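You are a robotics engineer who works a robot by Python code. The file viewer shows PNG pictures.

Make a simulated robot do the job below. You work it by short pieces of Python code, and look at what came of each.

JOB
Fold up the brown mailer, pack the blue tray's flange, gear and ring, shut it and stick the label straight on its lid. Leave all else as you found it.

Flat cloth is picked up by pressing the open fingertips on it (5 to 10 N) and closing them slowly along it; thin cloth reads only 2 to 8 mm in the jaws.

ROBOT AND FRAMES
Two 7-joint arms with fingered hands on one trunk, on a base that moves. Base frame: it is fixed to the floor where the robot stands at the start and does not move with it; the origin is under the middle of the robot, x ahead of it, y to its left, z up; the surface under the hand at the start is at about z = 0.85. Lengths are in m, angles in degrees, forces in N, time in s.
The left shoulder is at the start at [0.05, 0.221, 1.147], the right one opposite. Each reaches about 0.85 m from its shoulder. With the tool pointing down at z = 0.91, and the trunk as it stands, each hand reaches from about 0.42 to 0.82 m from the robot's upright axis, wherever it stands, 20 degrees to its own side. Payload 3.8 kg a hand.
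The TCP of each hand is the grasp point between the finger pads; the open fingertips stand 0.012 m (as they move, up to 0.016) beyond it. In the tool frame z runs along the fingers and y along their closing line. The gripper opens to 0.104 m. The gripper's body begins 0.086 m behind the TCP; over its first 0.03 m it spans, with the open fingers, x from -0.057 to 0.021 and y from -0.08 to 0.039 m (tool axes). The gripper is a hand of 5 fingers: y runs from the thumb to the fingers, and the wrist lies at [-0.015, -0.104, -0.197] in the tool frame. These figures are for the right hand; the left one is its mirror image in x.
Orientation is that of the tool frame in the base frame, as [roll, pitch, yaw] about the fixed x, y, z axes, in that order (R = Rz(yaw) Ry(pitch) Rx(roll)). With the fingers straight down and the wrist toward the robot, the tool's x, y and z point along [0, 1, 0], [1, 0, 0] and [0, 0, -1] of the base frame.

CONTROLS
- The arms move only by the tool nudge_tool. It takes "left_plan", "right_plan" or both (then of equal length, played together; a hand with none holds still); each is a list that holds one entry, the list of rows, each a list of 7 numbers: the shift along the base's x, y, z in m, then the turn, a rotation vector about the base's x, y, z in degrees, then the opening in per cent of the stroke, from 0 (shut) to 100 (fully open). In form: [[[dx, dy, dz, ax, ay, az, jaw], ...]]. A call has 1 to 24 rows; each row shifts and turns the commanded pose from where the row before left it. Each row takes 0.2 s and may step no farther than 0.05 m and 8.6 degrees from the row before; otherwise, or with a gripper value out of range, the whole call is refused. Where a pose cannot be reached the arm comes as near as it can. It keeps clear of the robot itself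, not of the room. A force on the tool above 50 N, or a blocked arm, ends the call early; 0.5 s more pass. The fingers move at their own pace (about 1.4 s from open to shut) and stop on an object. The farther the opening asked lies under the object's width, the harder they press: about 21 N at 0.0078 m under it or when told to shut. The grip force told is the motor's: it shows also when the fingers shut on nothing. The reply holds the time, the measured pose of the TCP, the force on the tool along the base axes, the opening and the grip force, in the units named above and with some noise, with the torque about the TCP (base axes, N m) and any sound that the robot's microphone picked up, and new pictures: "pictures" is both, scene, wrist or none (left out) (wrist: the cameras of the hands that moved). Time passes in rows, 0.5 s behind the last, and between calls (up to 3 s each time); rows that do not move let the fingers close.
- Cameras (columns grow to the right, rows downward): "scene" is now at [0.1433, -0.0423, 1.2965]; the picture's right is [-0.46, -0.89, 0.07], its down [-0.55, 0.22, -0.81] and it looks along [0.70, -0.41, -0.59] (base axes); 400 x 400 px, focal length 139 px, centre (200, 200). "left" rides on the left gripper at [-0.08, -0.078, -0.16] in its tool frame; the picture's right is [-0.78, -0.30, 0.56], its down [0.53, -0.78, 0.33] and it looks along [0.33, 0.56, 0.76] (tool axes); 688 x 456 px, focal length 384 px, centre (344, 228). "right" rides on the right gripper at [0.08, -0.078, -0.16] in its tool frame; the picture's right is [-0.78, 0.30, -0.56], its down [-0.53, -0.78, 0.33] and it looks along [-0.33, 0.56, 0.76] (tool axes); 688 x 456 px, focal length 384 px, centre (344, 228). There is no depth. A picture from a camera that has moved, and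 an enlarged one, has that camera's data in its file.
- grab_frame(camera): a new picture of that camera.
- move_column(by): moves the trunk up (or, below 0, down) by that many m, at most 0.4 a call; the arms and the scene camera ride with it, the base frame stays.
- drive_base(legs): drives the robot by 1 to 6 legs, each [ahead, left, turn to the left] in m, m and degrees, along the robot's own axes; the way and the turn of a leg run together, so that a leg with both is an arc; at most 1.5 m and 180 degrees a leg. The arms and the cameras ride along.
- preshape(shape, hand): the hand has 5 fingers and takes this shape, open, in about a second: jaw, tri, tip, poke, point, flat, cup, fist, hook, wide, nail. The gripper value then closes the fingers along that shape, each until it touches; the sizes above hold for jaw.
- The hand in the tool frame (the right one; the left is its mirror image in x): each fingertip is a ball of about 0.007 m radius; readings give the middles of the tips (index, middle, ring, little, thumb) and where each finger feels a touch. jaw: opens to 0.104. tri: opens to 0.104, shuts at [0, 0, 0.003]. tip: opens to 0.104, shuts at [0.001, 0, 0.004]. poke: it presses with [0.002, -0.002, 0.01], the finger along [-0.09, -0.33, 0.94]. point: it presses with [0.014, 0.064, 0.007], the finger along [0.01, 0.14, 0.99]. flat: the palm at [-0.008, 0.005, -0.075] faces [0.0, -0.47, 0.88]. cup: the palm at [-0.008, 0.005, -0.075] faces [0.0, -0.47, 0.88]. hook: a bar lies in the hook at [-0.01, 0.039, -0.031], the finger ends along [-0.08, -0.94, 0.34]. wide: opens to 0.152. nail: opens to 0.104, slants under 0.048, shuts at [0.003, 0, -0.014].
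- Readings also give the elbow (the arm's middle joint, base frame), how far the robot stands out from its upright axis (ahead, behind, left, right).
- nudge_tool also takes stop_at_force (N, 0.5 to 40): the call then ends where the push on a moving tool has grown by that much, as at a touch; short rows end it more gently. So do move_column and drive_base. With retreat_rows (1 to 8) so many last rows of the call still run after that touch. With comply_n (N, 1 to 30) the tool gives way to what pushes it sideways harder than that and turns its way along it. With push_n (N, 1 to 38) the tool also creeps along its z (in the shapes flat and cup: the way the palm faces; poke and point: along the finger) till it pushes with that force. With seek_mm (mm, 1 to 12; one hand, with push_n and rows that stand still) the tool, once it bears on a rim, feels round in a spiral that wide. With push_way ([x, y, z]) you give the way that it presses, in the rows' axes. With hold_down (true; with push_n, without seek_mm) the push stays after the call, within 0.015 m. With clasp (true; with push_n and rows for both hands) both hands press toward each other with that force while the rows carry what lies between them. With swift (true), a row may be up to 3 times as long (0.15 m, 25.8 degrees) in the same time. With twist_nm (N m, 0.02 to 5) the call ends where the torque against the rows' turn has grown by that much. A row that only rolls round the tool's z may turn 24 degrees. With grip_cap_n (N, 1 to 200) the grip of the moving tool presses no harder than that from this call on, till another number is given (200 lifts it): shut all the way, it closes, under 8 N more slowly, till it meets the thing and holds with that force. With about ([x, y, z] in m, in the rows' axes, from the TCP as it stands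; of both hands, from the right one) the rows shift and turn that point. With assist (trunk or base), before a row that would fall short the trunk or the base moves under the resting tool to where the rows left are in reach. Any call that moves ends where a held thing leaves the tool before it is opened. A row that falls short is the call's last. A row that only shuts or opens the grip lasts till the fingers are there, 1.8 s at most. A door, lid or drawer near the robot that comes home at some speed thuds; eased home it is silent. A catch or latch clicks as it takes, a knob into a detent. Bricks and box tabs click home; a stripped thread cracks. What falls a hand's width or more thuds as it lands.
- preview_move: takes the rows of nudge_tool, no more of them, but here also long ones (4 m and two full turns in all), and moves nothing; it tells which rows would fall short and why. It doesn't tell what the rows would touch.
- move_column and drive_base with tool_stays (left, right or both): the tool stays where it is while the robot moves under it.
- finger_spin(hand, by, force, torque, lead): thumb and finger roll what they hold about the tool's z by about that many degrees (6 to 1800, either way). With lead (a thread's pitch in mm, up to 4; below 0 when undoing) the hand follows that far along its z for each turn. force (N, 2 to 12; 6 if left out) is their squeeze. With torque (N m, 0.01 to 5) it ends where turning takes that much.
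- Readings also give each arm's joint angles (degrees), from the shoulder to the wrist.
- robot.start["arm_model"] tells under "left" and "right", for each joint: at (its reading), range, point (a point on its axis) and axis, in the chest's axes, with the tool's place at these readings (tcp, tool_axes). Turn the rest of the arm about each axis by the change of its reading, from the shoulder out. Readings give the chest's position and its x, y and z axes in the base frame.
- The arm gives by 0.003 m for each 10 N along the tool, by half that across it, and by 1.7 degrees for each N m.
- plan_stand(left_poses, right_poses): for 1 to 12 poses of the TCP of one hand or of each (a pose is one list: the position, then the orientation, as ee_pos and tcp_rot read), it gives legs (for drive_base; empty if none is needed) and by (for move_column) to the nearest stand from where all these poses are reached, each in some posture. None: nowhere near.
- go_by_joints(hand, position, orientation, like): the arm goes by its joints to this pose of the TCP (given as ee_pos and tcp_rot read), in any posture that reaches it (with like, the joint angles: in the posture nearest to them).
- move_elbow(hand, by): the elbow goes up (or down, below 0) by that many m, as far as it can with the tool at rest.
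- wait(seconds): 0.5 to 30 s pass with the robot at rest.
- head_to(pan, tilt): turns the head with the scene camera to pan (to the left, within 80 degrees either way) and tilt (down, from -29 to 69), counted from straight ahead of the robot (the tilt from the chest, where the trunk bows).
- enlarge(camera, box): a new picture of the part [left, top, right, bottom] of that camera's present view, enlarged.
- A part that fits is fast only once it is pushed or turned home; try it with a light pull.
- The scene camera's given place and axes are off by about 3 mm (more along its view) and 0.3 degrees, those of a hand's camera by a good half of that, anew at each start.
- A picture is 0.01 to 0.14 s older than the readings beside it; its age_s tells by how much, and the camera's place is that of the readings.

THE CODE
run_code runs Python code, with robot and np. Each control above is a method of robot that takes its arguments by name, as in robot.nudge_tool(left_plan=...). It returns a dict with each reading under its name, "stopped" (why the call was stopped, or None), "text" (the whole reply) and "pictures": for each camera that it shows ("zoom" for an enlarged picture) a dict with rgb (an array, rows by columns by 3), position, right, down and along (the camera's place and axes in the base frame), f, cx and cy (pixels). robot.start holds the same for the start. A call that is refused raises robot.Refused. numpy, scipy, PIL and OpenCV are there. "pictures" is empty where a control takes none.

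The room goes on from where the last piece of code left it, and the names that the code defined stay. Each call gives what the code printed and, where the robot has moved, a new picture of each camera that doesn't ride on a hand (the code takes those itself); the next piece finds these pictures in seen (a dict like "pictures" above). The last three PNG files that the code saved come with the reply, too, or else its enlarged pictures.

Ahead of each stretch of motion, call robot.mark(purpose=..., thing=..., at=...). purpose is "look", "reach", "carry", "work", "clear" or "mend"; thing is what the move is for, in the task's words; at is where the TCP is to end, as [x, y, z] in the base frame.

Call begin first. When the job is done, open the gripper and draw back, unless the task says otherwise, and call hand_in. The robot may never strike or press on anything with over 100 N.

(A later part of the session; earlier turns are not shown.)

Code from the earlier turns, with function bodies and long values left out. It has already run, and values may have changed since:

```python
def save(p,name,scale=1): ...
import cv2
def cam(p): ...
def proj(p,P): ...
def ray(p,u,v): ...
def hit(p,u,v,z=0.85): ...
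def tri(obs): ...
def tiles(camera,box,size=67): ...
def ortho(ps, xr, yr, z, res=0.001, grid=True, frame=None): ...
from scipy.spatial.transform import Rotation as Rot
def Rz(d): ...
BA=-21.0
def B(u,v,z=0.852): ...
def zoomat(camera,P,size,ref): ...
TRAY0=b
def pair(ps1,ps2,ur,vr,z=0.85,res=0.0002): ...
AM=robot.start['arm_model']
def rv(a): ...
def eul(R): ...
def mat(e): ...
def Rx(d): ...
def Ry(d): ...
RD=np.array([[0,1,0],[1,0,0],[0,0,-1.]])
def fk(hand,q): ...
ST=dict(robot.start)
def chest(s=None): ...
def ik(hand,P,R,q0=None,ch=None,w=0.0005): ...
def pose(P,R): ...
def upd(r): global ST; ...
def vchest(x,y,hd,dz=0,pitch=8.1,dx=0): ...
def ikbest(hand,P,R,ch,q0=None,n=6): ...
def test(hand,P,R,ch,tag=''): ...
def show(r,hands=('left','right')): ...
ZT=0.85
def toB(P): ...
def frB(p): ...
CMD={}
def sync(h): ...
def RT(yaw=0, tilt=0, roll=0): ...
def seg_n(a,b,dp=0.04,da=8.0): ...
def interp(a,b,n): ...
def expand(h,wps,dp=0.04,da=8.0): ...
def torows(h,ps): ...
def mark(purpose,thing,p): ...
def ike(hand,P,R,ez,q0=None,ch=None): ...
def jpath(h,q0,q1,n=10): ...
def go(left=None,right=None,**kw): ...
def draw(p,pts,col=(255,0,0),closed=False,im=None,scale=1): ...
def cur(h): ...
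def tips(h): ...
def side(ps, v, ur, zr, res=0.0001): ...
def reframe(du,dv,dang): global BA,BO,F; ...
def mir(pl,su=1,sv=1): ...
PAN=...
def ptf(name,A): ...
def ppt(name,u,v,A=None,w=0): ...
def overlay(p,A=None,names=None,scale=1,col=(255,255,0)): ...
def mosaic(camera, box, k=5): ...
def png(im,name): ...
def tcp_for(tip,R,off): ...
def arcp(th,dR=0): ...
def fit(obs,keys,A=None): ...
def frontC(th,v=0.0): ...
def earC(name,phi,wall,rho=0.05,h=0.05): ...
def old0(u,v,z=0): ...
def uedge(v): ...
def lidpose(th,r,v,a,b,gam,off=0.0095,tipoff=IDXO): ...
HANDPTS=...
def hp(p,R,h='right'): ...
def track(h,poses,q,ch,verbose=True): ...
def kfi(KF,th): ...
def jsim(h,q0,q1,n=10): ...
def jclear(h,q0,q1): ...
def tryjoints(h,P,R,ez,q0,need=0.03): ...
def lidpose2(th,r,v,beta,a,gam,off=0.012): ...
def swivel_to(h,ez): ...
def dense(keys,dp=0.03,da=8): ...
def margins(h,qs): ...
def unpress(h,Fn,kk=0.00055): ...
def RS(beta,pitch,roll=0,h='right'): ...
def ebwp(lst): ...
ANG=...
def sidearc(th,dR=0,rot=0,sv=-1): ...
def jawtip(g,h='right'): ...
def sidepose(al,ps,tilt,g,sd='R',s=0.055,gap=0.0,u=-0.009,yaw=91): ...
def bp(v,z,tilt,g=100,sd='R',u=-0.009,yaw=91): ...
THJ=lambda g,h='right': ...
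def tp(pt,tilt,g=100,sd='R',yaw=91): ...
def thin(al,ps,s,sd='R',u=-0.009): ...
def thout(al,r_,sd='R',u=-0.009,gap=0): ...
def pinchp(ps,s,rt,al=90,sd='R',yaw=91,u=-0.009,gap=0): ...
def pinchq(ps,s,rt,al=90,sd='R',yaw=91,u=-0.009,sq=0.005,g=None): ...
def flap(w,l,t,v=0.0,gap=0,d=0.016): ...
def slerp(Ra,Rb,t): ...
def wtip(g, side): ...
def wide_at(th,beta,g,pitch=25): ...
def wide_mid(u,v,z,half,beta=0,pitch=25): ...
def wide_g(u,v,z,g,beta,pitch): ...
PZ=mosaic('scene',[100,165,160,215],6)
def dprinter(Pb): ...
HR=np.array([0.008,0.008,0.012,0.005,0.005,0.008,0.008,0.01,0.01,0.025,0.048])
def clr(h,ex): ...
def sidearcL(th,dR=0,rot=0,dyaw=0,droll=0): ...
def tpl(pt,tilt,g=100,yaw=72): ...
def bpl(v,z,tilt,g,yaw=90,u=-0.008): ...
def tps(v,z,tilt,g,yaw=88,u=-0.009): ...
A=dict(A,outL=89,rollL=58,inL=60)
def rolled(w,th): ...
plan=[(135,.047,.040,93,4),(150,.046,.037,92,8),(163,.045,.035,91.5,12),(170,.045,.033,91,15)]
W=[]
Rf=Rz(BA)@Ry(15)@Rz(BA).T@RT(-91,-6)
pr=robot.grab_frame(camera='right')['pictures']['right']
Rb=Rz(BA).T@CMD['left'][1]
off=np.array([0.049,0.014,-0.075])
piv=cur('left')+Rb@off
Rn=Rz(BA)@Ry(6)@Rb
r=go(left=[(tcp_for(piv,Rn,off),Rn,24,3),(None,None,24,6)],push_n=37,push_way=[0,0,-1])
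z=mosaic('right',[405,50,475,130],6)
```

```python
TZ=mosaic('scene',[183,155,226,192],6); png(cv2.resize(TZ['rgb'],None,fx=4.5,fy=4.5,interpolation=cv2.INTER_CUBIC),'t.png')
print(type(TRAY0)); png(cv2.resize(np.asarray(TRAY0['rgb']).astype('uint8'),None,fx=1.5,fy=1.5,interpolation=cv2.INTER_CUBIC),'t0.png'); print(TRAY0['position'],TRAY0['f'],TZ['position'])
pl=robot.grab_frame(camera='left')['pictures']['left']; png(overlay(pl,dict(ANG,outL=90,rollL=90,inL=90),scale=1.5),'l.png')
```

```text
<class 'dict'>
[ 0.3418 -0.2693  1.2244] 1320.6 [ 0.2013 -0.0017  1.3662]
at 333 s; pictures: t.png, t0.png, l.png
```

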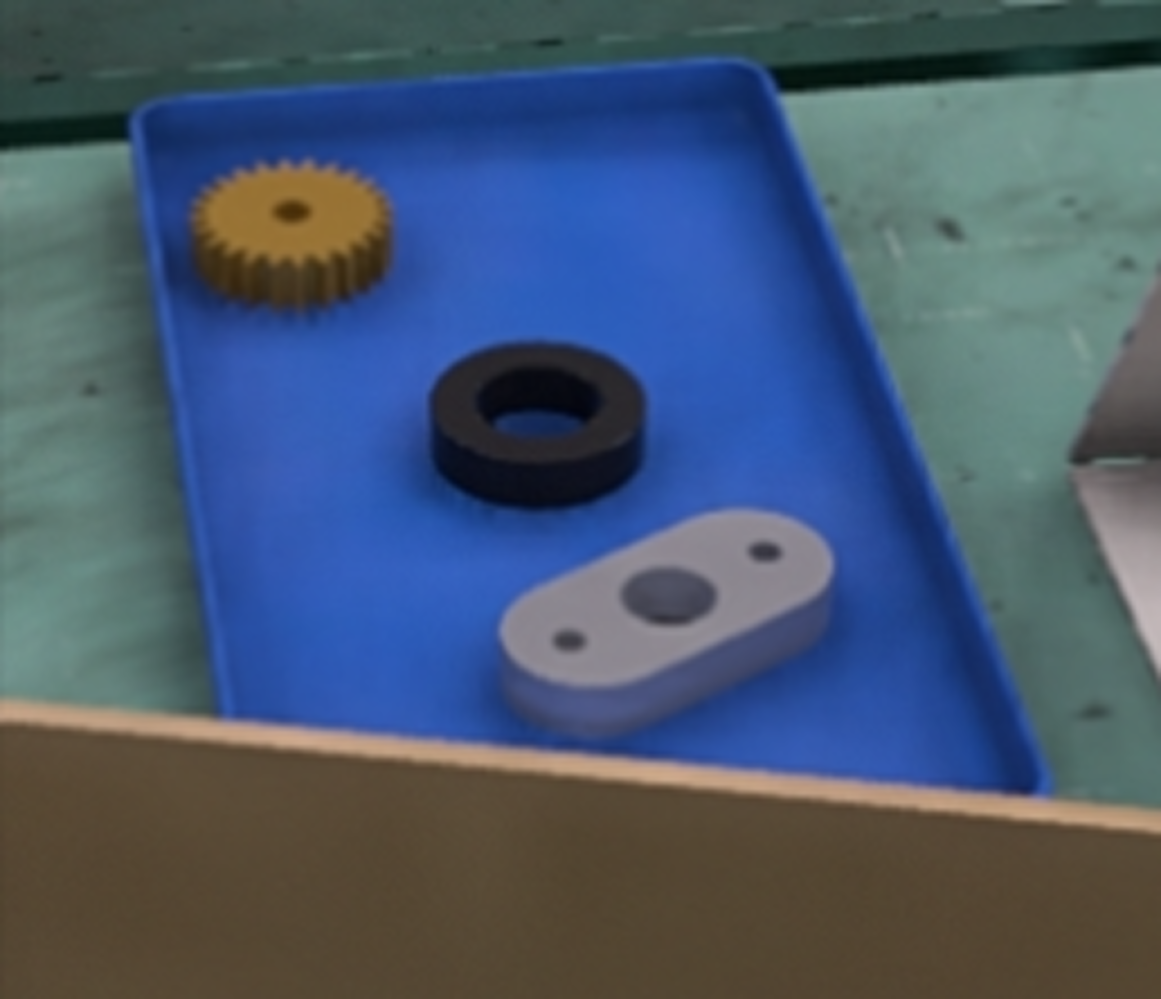

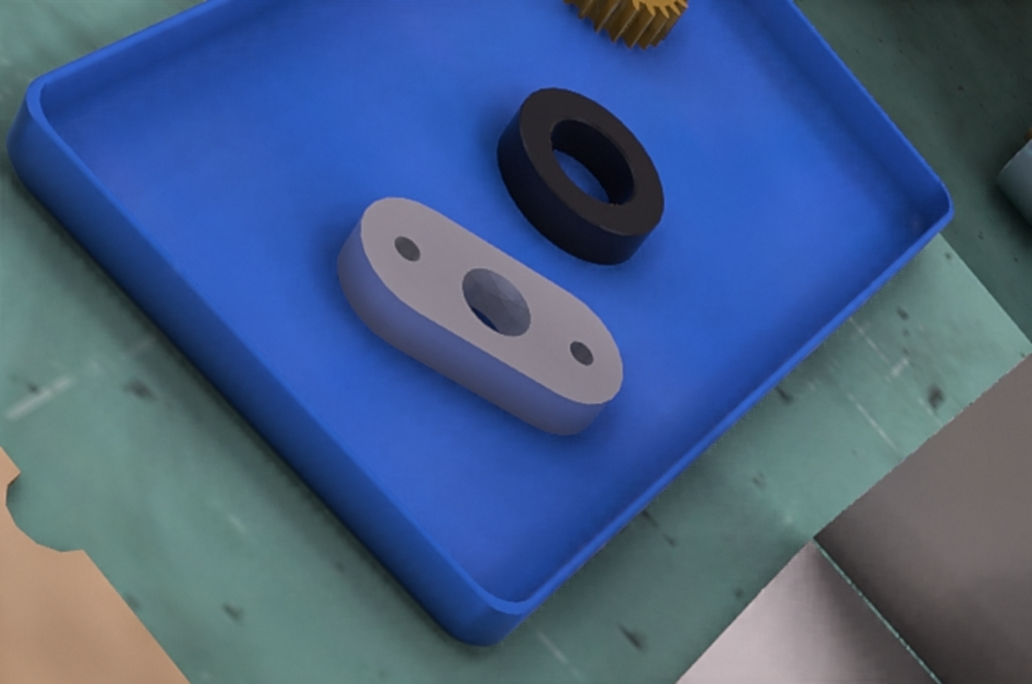

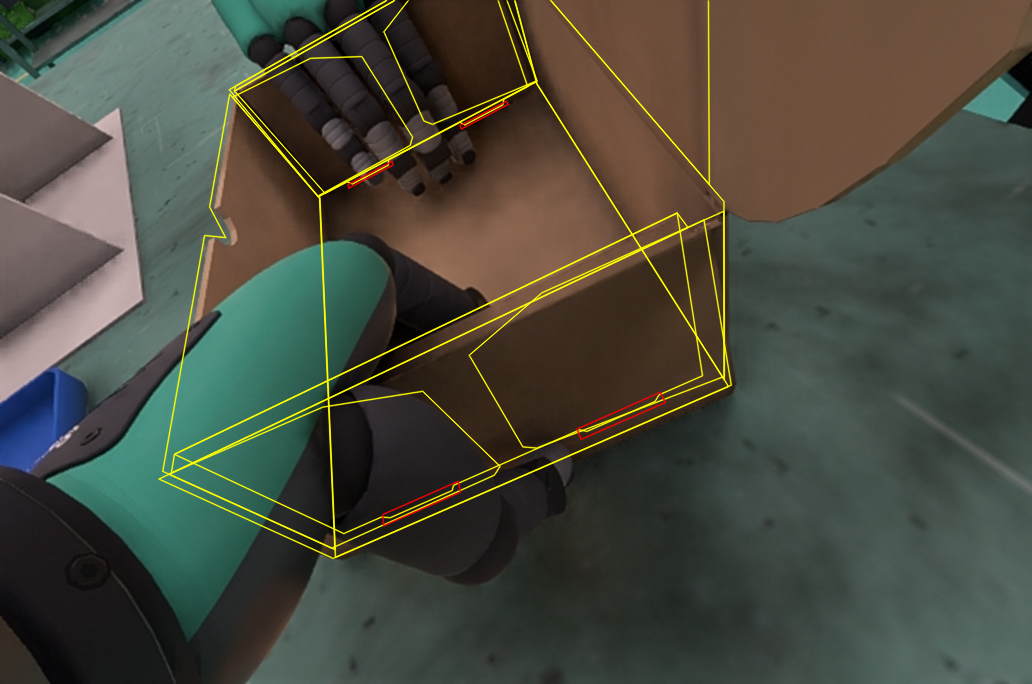

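```python
import inspect, linecache
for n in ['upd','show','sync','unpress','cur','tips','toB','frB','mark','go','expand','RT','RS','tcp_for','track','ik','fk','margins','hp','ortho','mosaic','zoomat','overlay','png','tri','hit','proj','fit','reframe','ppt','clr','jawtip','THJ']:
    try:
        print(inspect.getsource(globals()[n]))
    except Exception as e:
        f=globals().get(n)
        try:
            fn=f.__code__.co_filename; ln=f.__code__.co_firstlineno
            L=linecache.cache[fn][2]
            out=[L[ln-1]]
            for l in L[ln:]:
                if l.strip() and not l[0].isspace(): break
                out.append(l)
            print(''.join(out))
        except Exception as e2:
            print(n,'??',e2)
```

```text
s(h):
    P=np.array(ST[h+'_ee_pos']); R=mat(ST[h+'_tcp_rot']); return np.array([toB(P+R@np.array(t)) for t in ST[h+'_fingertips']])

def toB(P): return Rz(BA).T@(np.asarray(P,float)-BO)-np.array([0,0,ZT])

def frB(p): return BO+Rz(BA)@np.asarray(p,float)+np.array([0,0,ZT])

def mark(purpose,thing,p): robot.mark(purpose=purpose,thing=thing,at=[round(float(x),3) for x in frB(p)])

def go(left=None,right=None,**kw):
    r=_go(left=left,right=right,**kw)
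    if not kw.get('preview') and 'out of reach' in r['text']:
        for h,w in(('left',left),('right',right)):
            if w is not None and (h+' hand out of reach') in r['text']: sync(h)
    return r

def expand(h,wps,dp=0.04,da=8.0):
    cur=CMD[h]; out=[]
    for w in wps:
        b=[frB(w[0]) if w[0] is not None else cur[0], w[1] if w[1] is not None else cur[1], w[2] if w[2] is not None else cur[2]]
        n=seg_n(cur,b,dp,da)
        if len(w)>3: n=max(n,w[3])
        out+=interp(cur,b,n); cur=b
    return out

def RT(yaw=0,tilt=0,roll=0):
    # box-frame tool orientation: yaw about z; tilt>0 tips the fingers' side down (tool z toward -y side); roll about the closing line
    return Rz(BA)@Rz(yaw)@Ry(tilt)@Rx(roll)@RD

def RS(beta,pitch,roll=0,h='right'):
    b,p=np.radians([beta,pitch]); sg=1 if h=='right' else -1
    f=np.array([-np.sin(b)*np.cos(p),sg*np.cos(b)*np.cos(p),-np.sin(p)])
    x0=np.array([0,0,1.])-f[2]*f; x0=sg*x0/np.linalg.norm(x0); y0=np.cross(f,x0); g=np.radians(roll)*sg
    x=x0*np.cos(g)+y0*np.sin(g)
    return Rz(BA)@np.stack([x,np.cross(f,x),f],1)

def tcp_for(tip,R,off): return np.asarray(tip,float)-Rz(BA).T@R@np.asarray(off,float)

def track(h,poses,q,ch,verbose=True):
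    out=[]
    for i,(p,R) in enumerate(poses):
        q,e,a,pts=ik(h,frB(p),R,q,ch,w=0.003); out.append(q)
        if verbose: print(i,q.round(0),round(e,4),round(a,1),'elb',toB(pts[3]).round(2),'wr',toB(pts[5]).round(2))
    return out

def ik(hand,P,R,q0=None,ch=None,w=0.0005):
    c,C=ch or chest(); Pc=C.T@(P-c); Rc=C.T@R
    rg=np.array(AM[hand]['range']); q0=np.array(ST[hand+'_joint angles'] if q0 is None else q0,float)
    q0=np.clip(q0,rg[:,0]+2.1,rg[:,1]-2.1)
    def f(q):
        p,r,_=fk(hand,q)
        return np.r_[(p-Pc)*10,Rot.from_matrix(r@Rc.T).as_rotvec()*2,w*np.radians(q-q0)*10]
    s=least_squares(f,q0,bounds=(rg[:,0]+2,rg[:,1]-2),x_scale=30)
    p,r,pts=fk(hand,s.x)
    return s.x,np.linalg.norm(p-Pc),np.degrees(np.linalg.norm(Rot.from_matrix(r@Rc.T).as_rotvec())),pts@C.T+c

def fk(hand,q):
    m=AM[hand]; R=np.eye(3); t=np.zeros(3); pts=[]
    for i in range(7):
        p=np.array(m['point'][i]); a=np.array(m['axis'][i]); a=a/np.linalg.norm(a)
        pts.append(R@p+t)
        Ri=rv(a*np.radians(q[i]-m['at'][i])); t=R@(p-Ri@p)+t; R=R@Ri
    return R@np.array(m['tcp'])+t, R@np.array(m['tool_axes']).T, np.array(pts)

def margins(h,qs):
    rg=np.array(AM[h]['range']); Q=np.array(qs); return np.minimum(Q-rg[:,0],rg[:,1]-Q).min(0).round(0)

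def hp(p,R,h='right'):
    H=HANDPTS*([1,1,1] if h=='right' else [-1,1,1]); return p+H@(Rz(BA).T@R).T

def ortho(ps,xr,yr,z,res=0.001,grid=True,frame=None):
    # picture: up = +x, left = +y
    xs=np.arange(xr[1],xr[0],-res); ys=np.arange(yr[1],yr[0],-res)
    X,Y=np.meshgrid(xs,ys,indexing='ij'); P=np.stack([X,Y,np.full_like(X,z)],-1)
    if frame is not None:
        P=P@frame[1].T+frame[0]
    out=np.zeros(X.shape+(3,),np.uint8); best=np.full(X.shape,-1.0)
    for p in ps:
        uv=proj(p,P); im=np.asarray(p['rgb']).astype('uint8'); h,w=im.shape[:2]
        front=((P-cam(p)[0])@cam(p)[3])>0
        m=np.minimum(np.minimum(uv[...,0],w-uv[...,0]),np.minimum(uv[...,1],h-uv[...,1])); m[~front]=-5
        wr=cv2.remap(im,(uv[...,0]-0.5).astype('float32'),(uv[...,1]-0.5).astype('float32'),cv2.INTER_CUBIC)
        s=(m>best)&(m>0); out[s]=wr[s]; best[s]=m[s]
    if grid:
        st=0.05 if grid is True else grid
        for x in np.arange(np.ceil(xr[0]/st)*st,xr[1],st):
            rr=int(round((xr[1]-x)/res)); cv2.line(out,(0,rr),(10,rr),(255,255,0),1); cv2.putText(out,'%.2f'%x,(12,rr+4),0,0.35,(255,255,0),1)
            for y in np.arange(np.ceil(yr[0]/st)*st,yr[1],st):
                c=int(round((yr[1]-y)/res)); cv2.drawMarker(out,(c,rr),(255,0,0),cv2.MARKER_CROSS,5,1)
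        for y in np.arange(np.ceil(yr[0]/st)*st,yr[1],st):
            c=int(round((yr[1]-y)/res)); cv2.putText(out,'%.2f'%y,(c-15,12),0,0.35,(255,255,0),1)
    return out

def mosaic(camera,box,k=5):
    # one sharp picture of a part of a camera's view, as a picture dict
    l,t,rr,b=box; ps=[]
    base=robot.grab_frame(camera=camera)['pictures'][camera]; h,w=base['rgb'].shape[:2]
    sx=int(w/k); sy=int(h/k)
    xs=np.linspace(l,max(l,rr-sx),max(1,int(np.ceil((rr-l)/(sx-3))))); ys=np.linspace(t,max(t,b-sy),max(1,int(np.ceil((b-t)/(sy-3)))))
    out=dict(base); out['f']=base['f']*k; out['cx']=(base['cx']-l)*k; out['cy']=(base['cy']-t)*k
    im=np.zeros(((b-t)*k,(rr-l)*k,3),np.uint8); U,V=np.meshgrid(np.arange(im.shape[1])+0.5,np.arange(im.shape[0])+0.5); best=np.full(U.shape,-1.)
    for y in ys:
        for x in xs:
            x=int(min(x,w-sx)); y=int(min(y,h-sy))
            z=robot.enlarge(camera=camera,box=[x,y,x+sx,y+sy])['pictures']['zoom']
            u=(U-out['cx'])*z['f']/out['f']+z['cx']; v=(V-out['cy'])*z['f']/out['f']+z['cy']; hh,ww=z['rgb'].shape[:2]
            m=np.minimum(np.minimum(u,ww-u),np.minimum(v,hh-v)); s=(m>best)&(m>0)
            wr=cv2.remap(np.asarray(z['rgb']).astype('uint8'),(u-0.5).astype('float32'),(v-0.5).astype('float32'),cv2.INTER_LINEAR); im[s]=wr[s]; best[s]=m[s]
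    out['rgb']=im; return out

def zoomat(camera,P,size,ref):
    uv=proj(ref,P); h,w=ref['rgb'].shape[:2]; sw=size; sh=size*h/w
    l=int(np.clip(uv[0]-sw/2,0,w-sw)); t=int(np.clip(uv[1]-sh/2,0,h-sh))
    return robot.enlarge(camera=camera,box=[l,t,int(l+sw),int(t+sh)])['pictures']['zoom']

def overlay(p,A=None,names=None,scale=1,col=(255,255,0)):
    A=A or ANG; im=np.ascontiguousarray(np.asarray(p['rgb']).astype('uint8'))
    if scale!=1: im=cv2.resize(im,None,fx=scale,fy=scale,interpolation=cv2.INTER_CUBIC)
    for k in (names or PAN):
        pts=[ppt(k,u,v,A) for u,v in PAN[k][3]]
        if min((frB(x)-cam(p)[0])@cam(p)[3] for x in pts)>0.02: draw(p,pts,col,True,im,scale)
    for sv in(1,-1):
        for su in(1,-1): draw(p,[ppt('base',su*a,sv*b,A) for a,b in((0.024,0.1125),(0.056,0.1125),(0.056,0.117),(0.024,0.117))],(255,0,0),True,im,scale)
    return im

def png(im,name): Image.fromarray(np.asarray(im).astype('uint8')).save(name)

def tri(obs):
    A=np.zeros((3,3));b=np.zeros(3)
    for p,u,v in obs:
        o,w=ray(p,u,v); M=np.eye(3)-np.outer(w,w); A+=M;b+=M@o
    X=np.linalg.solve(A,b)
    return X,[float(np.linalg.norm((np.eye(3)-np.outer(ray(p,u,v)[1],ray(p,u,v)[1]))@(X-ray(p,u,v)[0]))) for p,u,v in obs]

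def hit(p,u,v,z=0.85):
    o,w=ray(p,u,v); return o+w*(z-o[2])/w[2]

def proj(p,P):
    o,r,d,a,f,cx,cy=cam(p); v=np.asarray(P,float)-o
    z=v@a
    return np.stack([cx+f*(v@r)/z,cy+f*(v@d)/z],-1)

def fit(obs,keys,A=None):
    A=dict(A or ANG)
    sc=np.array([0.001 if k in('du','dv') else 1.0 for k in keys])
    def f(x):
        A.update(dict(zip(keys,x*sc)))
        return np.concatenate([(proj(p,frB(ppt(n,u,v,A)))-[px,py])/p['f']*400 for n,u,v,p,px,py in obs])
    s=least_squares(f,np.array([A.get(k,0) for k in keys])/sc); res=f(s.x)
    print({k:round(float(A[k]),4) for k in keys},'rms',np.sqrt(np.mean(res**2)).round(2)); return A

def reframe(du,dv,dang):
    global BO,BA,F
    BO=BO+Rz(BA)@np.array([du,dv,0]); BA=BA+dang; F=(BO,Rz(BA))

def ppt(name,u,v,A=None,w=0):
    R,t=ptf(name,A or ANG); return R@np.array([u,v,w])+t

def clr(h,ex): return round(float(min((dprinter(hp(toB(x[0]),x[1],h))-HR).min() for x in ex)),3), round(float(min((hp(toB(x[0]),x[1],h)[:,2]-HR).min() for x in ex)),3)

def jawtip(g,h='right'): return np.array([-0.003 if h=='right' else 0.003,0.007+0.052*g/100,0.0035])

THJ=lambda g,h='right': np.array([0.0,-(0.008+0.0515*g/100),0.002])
at 333 s; pictures: none, as the robot has not moved
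```

```python
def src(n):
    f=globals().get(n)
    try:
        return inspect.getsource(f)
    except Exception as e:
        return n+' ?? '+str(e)
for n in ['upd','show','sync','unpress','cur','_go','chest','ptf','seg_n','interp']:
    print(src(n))
print(PAN)
print(ANG)
print(HANDPTS,HR)
print(ST['text'] if 'text' in ST else ST.keys())
```

```text
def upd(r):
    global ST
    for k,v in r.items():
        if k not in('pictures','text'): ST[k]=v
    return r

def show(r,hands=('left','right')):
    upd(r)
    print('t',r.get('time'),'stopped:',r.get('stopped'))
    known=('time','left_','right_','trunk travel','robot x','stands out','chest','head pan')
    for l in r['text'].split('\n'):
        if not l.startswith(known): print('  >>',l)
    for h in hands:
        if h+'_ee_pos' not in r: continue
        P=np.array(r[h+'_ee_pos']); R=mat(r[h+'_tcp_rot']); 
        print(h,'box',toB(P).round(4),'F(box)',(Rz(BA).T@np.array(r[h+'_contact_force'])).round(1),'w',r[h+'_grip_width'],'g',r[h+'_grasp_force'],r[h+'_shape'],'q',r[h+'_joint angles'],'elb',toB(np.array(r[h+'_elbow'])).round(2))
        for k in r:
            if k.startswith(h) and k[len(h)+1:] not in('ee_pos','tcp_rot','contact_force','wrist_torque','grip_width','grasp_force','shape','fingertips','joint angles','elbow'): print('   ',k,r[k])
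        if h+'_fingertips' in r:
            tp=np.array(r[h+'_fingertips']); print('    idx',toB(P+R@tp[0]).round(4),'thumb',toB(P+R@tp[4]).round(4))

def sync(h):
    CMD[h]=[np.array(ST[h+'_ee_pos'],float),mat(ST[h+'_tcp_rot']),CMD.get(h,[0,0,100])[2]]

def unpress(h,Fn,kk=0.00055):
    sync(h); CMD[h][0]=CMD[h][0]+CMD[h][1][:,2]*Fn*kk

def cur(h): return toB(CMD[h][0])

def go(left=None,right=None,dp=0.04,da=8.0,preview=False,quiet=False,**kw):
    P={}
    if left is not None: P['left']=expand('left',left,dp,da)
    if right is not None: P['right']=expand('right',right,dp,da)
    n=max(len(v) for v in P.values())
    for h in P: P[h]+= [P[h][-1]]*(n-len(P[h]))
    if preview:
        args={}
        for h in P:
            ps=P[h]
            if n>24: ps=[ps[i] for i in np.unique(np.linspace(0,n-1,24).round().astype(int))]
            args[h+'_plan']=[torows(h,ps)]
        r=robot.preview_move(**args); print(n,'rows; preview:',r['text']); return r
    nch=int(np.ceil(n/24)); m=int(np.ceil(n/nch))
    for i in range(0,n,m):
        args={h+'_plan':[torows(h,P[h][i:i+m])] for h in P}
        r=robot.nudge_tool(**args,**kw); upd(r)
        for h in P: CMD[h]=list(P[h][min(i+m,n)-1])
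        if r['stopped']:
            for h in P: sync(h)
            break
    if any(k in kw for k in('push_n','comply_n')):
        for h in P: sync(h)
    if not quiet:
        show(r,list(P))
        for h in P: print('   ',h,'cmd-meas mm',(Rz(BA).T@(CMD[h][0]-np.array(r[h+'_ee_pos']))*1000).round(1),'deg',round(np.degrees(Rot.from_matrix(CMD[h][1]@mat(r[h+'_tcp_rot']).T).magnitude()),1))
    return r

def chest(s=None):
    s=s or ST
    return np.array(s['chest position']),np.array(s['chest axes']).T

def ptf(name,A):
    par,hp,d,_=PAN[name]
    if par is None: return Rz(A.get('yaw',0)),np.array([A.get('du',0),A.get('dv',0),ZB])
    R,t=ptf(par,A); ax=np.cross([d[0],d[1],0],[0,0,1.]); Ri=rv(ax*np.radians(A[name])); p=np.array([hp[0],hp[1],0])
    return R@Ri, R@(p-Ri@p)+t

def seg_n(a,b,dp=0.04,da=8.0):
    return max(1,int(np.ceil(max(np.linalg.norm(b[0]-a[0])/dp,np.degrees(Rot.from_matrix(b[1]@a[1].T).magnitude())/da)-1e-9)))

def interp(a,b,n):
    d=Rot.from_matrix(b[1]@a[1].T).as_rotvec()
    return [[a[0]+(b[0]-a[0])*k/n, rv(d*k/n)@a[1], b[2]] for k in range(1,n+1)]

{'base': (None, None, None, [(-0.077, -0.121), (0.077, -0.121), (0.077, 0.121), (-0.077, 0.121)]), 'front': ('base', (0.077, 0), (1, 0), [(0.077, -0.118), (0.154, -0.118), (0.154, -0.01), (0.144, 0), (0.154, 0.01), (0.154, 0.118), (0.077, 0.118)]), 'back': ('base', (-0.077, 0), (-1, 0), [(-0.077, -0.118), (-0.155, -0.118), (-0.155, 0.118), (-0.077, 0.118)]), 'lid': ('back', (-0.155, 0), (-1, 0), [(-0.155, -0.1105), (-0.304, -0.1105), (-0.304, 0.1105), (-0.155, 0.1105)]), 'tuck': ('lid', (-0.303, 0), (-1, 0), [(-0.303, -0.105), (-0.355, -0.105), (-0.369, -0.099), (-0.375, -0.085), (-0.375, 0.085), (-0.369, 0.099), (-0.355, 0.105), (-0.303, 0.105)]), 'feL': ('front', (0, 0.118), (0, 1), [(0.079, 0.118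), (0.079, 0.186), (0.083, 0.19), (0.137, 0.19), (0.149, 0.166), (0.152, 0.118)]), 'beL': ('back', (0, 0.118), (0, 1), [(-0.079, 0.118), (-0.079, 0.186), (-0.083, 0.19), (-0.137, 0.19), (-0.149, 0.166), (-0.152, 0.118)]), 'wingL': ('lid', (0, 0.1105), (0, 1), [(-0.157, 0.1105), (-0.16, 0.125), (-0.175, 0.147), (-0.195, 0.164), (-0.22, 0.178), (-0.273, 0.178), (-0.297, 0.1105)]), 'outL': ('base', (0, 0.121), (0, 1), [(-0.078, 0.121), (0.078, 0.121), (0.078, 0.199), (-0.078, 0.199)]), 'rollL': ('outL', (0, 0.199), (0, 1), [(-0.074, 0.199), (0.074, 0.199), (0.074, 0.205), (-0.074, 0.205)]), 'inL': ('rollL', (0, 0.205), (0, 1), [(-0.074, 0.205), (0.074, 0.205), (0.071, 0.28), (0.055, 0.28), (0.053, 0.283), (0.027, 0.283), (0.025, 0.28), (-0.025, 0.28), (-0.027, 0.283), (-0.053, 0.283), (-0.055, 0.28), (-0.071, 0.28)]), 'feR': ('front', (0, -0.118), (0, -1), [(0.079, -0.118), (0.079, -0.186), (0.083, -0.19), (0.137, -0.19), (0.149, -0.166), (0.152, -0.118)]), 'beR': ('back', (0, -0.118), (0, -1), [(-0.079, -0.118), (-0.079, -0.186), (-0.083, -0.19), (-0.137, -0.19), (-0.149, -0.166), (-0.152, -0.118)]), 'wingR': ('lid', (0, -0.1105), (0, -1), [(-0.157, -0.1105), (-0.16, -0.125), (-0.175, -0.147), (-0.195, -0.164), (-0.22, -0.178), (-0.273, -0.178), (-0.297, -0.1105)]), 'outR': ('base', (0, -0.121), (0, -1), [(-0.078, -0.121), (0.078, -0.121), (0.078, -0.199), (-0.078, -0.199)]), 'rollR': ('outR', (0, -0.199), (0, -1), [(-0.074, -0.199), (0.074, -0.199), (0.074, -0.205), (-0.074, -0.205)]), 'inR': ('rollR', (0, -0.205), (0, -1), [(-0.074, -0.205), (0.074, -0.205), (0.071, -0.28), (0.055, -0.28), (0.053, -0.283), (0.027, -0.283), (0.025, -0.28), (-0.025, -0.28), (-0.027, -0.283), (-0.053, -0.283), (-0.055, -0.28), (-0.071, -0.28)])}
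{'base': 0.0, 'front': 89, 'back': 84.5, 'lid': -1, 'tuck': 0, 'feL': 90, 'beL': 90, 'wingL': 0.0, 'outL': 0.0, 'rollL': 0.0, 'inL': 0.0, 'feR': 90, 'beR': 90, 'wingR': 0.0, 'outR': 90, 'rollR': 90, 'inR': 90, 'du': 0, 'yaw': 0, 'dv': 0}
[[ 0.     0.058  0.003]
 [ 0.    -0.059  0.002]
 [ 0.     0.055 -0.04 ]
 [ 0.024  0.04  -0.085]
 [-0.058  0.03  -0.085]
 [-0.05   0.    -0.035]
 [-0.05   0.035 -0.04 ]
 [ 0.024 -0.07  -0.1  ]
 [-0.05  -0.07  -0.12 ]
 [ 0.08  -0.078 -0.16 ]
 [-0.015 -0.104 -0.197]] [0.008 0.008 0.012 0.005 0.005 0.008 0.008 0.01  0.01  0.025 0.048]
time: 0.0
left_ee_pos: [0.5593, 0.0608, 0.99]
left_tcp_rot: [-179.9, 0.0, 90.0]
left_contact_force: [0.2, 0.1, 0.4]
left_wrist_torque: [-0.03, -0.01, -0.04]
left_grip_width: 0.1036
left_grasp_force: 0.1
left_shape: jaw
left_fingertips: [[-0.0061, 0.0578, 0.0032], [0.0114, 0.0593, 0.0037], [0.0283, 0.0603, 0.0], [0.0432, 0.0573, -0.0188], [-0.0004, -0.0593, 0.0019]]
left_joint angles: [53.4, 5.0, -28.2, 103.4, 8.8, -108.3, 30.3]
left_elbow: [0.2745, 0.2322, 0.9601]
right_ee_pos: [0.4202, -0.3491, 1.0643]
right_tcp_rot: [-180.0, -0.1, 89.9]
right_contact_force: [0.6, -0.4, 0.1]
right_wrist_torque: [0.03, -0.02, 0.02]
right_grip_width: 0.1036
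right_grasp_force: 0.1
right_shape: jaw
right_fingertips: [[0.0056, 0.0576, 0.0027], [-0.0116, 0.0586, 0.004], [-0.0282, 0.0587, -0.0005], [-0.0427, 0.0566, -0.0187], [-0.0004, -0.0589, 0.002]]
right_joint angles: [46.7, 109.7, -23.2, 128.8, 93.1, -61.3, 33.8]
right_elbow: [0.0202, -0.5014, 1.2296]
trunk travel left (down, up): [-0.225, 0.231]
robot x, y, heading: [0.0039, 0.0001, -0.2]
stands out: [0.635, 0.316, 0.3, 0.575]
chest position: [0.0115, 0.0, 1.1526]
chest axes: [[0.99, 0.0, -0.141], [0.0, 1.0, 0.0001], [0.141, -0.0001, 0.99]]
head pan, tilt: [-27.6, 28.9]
at 333 s; pictures: none, as the robot has not moved
```

```python
print(TZ['rgb'].shape,TRAY0['rgb'].shape,TZ['position'],TRAY0['position'])
png(cv2.resize(np.asarray(TZ['rgb']).astype('uint8'),None,fx=4.5,fy=4.5,interpolation=cv2.INTER_CUBIC),'a.png')
png(cv2.resize(np.asarray(TRAY0['rgb']).astype('uint8'),None,fx=1.5,fy=1.5,interpolation=cv2.INTER_CUBIC),'b.png')
S=robot.grab_frame(camera='scene')['pictures']['scene']
png(cv2.resize(np.asarray(S['rgb']).astype('uint8'),None,fx=2.5,fy=2.5,interpolation=cv2.INTER_CUBIC),'c.png')
for a,b in(((538,401),(592,162)),((669,595),(496,301)),((569,640),(407,249)),((765,551),(581,353)),((569,640),(581,353)),((765,551),(407,249))):
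    print(tri([(TZ,a[0]/4.5,a[1]/4.5),(TRAY0,b[0]/1.5,b[1]/1.5)]))
```

```text
(222, 258, 3) (456, 688, 3) [ 0.2013 -0.0017  1.3662] [ 0.3418 -0.2693  1.2244]
(array([ 0.91668022, -0.29911717,  0.86033453]), [0.000774013527641774, 0.0007740135276419135])
(array([ 0.83143739, -0.29653649,  0.86192172]), [0.0006102853041712284, 0.0006102853041711332])
(array([ 0.82448727, -0.26934725,  0.86131163]), [0.0007949638077683303, 0.0007949638077683791])
(array([ 0.84019136, -0.32432181,  0.8609192 ]), [0.0006829234457838436, 0.0006829234457839856])
(array([ 0.98930399, -0.33955306,  0.74026808]), [0.008899988825323057, 0.008899988825323052])
(array([ 0.72877096, -0.26965434,  0.94106167]), [0.006832016300166191, 0.00683201630016618])
at 333 s; pictures: a.png, b.png, c.png
```

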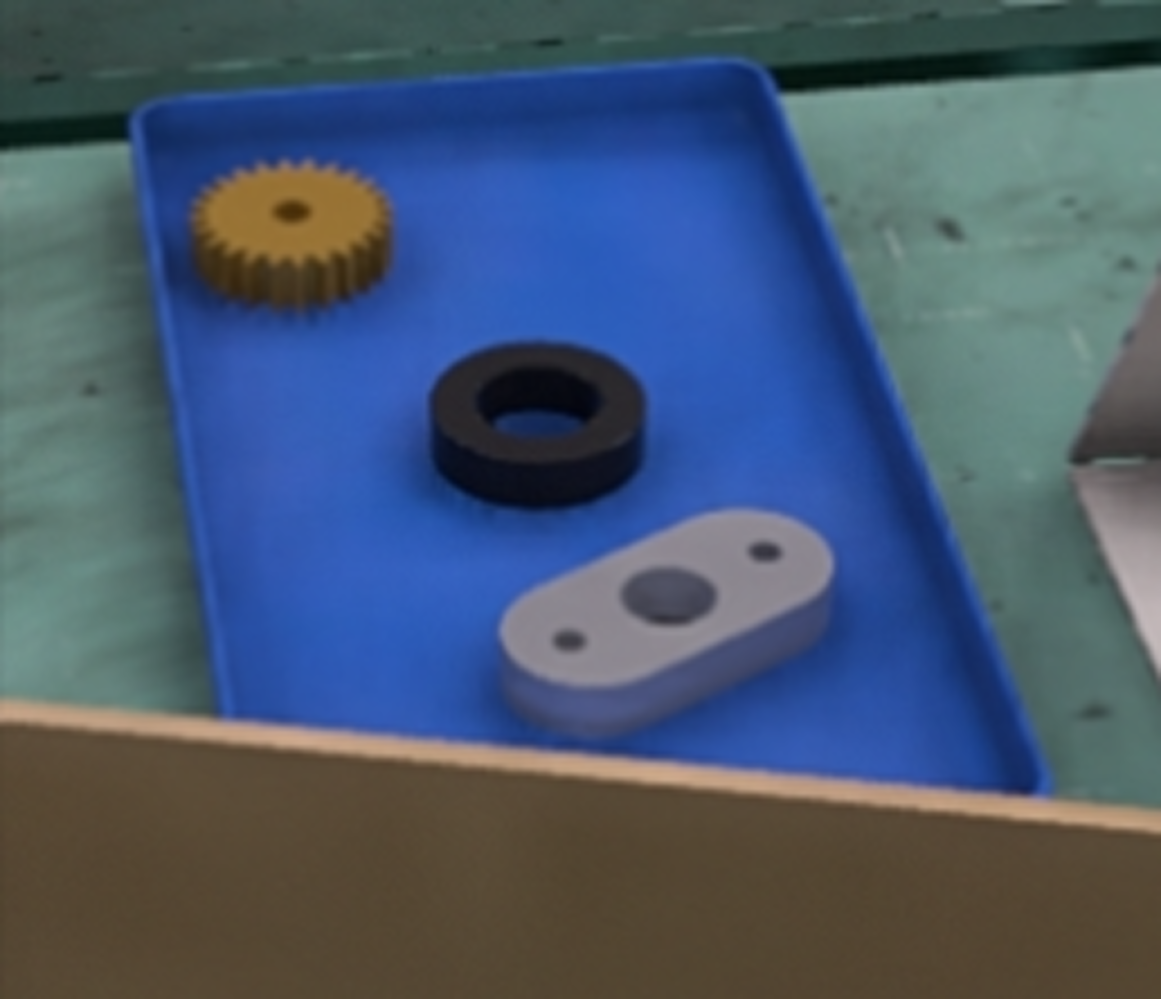

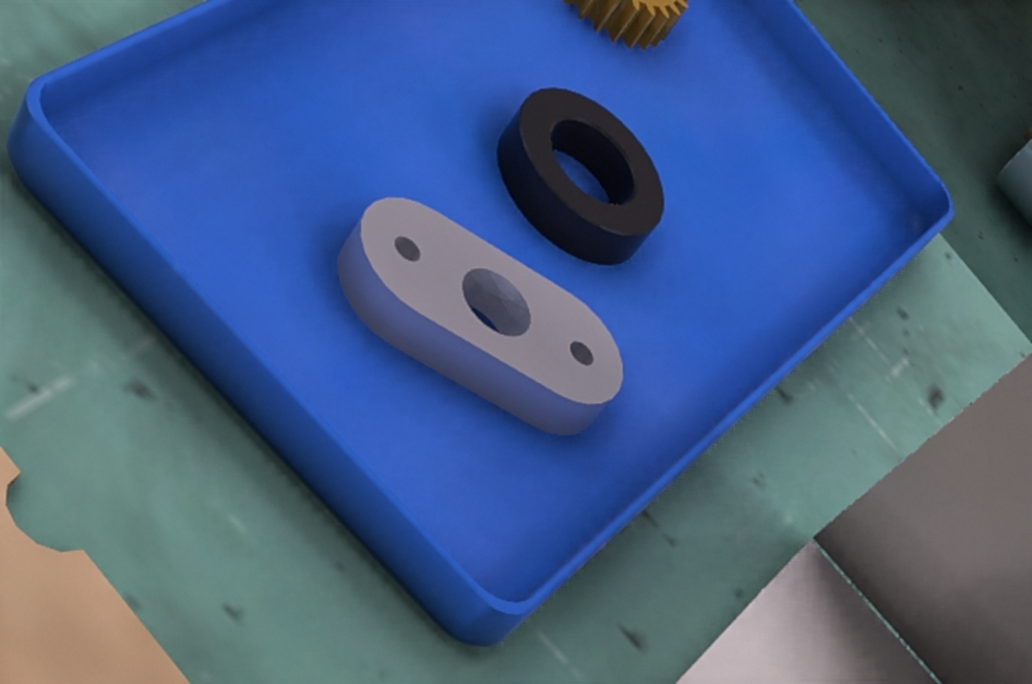

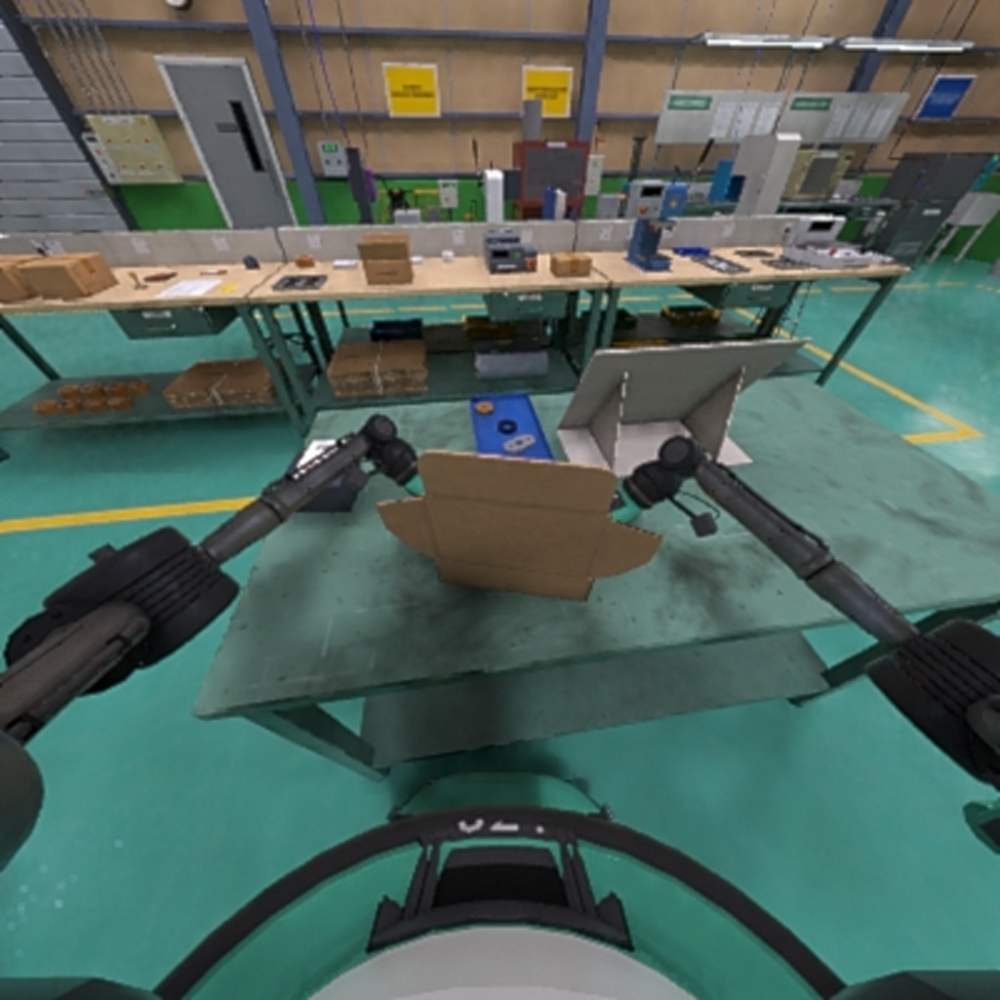

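```python
ANG.update(outL=90,rollL=90,inL=90)
for k in ('chest position','chest axes','robot x, y, heading','trunk travel left (down, up)','stands out'): print(k,ST[k])
for z in (0.861,0.87):
    print(z,'gear',hit(TZ,291/4.5,211/4.5,z).round(4),'ring',hit(TZ,538/4.5,401/4.5,z).round(4),hit(TRAY0,592/1.5,162/1.5,z).round(4),'fl',hit(TZ,669/4.5,595/4.5,z).round(4),hit(TRAY0,496/1.5,301/1.5,z).round(4))
SW=mosaic('scene',[60,120,340,300],4)
png(SW['rgb'],'a.png')
png(ortho([SW],(0.25,1.2),(-0.9,0.4),0.85,0.001,0.1),'b.png')
def eul(R): return list(np.degrees(Rot.from_matrix(R).as_euler('xyz')))
def RW(yaw=0,tilt=0,roll=0): return Rz(yaw)@Ry(tilt)@Rx(roll)@RD
print(RD)
for nm,R in (('down',RW(0)),('down45',RW(45)),('y90 t',Rz(90)@Rx(-30)@RD),('y90 t+',Rz(90)@Rx(30)@RD),('y0 t-20',RW(0,-20))):
    print(nm,R[:,2].round(2),robot.plan_stand(right_poses=[[0.98,-0.27,0.865]+eul(R)])['text'])
```

```text
chest position [0.0881, 0.0421, 1.232]
chest axes [[0.9314, -0.3594, -0.0573], [0.36, 0.933, 0.0001], [0.0534, -0.0207, 0.9984]]
robot x, y, heading [0.1065, 0.0377, -20.9]
trunk travel left (down, up) [-0.303, 0.153]
stands out [0.625, 0.378, 0.383, 0.464]
0.861 gear [ 1.0211 -0.2728  0.861 ] ring [ 0.9171 -0.2992  0.861 ] [ 0.9142 -0.2989  0.861 ] fl [ 0.8336 -0.2974  0.861 ] [ 0.8317 -0.2965  0.861 ]
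0.87 gear [ 1.0065 -0.2679  0.87  ] ring [ 0.9043 -0.2939  0.87  ] [ 0.9    -0.2982  0.87  ] fl [ 0.8223 -0.2922  0.87  ] [ 0.8195 -0.2958  0.87  ]
[[ 0.  1.  0.]
 [ 1.  0.  0.]
 [ 0.  0. -1.]]
down [ 0.  0. -1.] legs: [[0.6, 0.75, 0.0]]
by: -0.2
down45 [ 0.  0. -1.] legs: None
by: None
y90 t [ 0.5  -0.   -0.87] legs: None
by: None
y90 t+ [-0.5   0.   -0.87] legs: [[1.125, 0.75, 0.0], [0.0, 0.0, -15.0]]
by: -0.2
y0 t-20 [ 0.34  0.   -0.94] legs: [[0.0, -0.15, 0.0], [0.0, 0.0, 60.0]]
by: -0.3
at 333 s; pictures: scene, a.png, b.png
```

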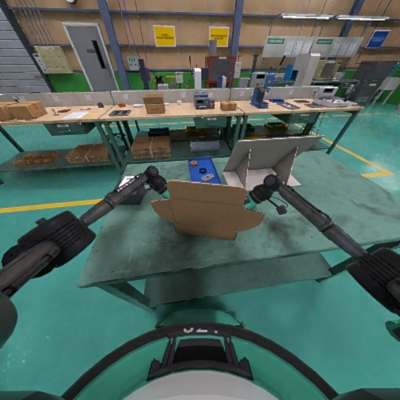

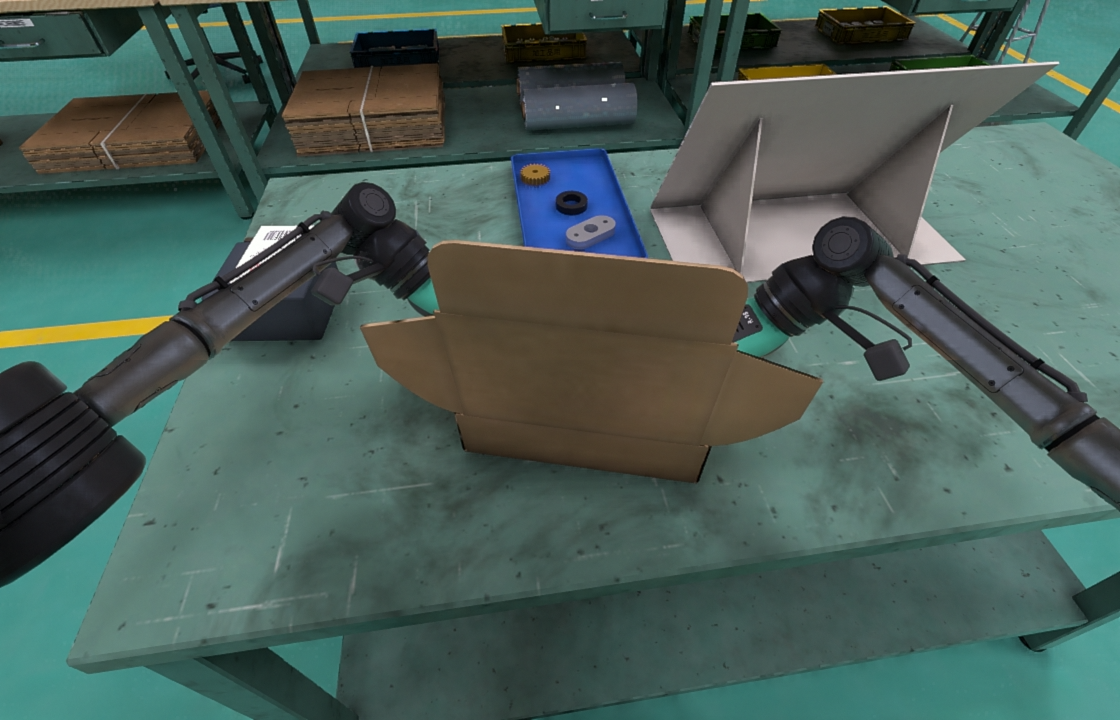

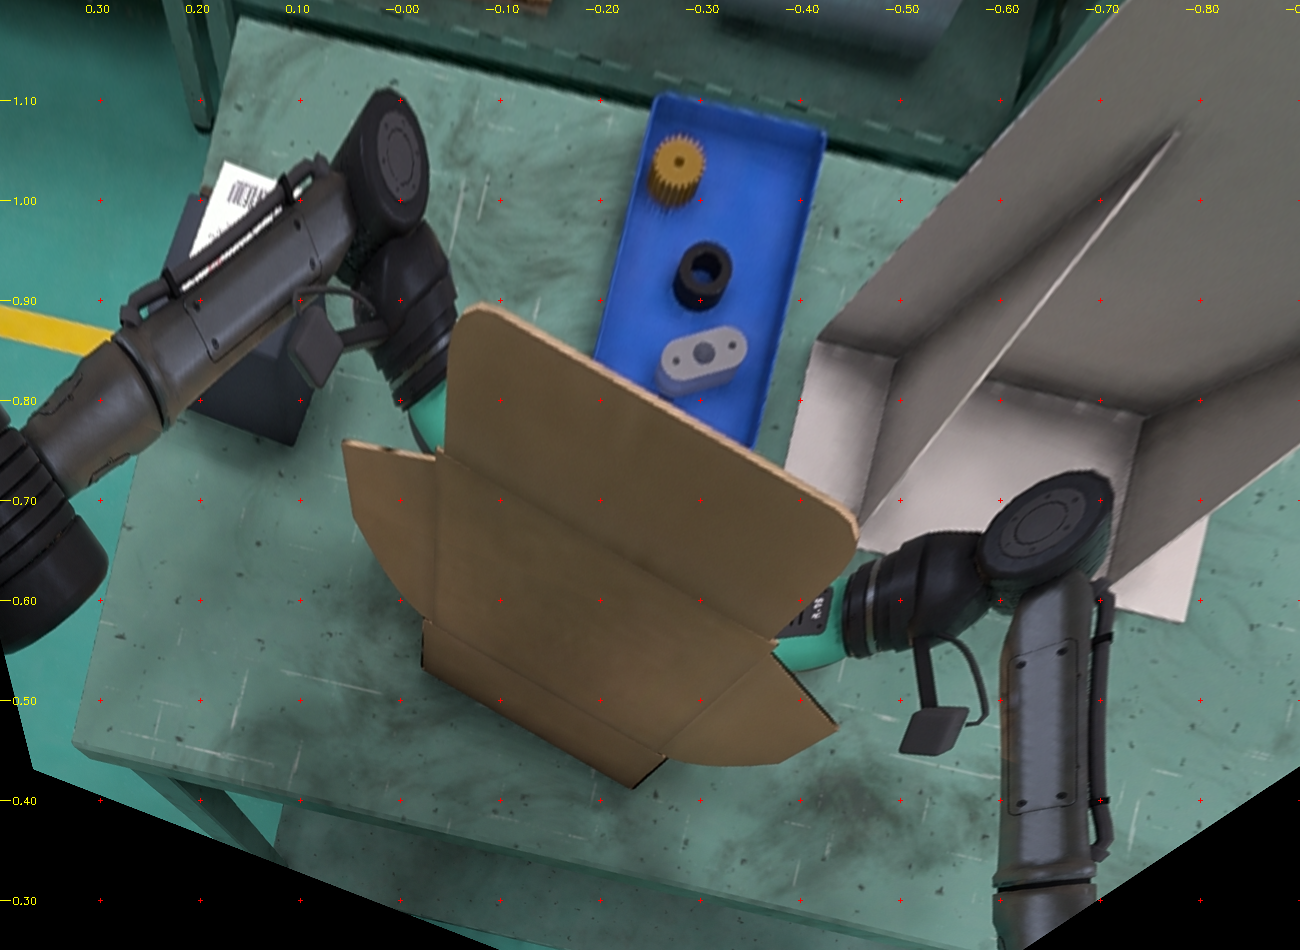

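```python
TA=-11.5
def toT(P): P=np.asarray(P,float); return (Rz(TA).T@(P-[0,0,ZT]).T).T
def frT(p): return Rz(TA)@np.asarray(p,float)+[0,0,ZT]
for nm,(u,v),z in (('tableNL',(67,660),.85),('near2',(1119,507),.85),('farL',(270,178),.85),('far2',(680,148),.85),('easelTL',(713,83),1.11),('easelTR',(1058,62),1.11),('easelBL',(652,208),.85),('easelNR',(965,260),.85),('rib1',(745,280),.85)):
    print(nm,toT(hit(SW,u,v,z)).round(3))
SB=mosaic('scene',[120,250,340,345],4)
png(SB['rgb'],'a.png')
o1=ortho([TZ],(0.72,1.12),(-0.45,-0.15),0.868,0.0005,0.05); o2=ortho([TRAY0],(0.72,1.12),(-0.45,-0.15),0.868,0.0005,0.05)
png(np.hstack([o1,o2]),'b.png')
for h in('left','right'):
    print(h,np.array(AM[h]['point']).round(3).tolist(),AM[h]['range'])
for P,t in ((PZ,'c.png'),): png(cv2.resize(np.asarray(P['rgb']).astype('uint8'),None,fx=3,fy=3,interpolation=cv2.INTER_CUBIC),t)
```

```text
tableNL [0.384 0.414 0.   ]
near2 [ 0.355 -0.544  0.   ]
farL [1.129 0.393 0.   ]
far2 [ 1.111 -0.346  0.   ]
easelTL [ 0.786 -0.235  0.26 ]
easelTR [ 0.775 -0.664  0.26 ]
easelBL [ 0.928 -0.238  0.   ]
easelNR [ 0.723 -0.651  0.   ]
rib1 [ 0.735 -0.317  0.   ]
left [[0.04, 0.152, 0.0], [0.04, 0.221, 0.0], [0.11, 0.229, -0.052], [0.29, 0.233, -0.153], [0.354, 0.182, -0.081], [0.434, 0.075, 0.098], [0.473, 0.075, 0.059]] [[-66.0, 170.0], [-23.0, 147.0], [-147.0, 147.0], [2.0, 144.0], [-164.0, 164.0], [-115.0, 115.0], [-172.0, 172.0]]
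right [[0.04, -0.152, 0.0], [0.04, -0.221, 0.0], [0.018, -0.303, 0.021], [-0.006, -0.5, 0.08], [0.095, -0.473, 0.112], [0.286, -0.364, 0.152], [0.325, -0.364, 0.113]] [[-66.0, 170.0], [-23.0, 147.0], [-147.0, 147.0], [2.0, 144.0], [-164.0, 164.0], [-115.0, 115.0], [-172.0, 172.0]]
at 333 s; pictures: a.png, b.png, c.png
```

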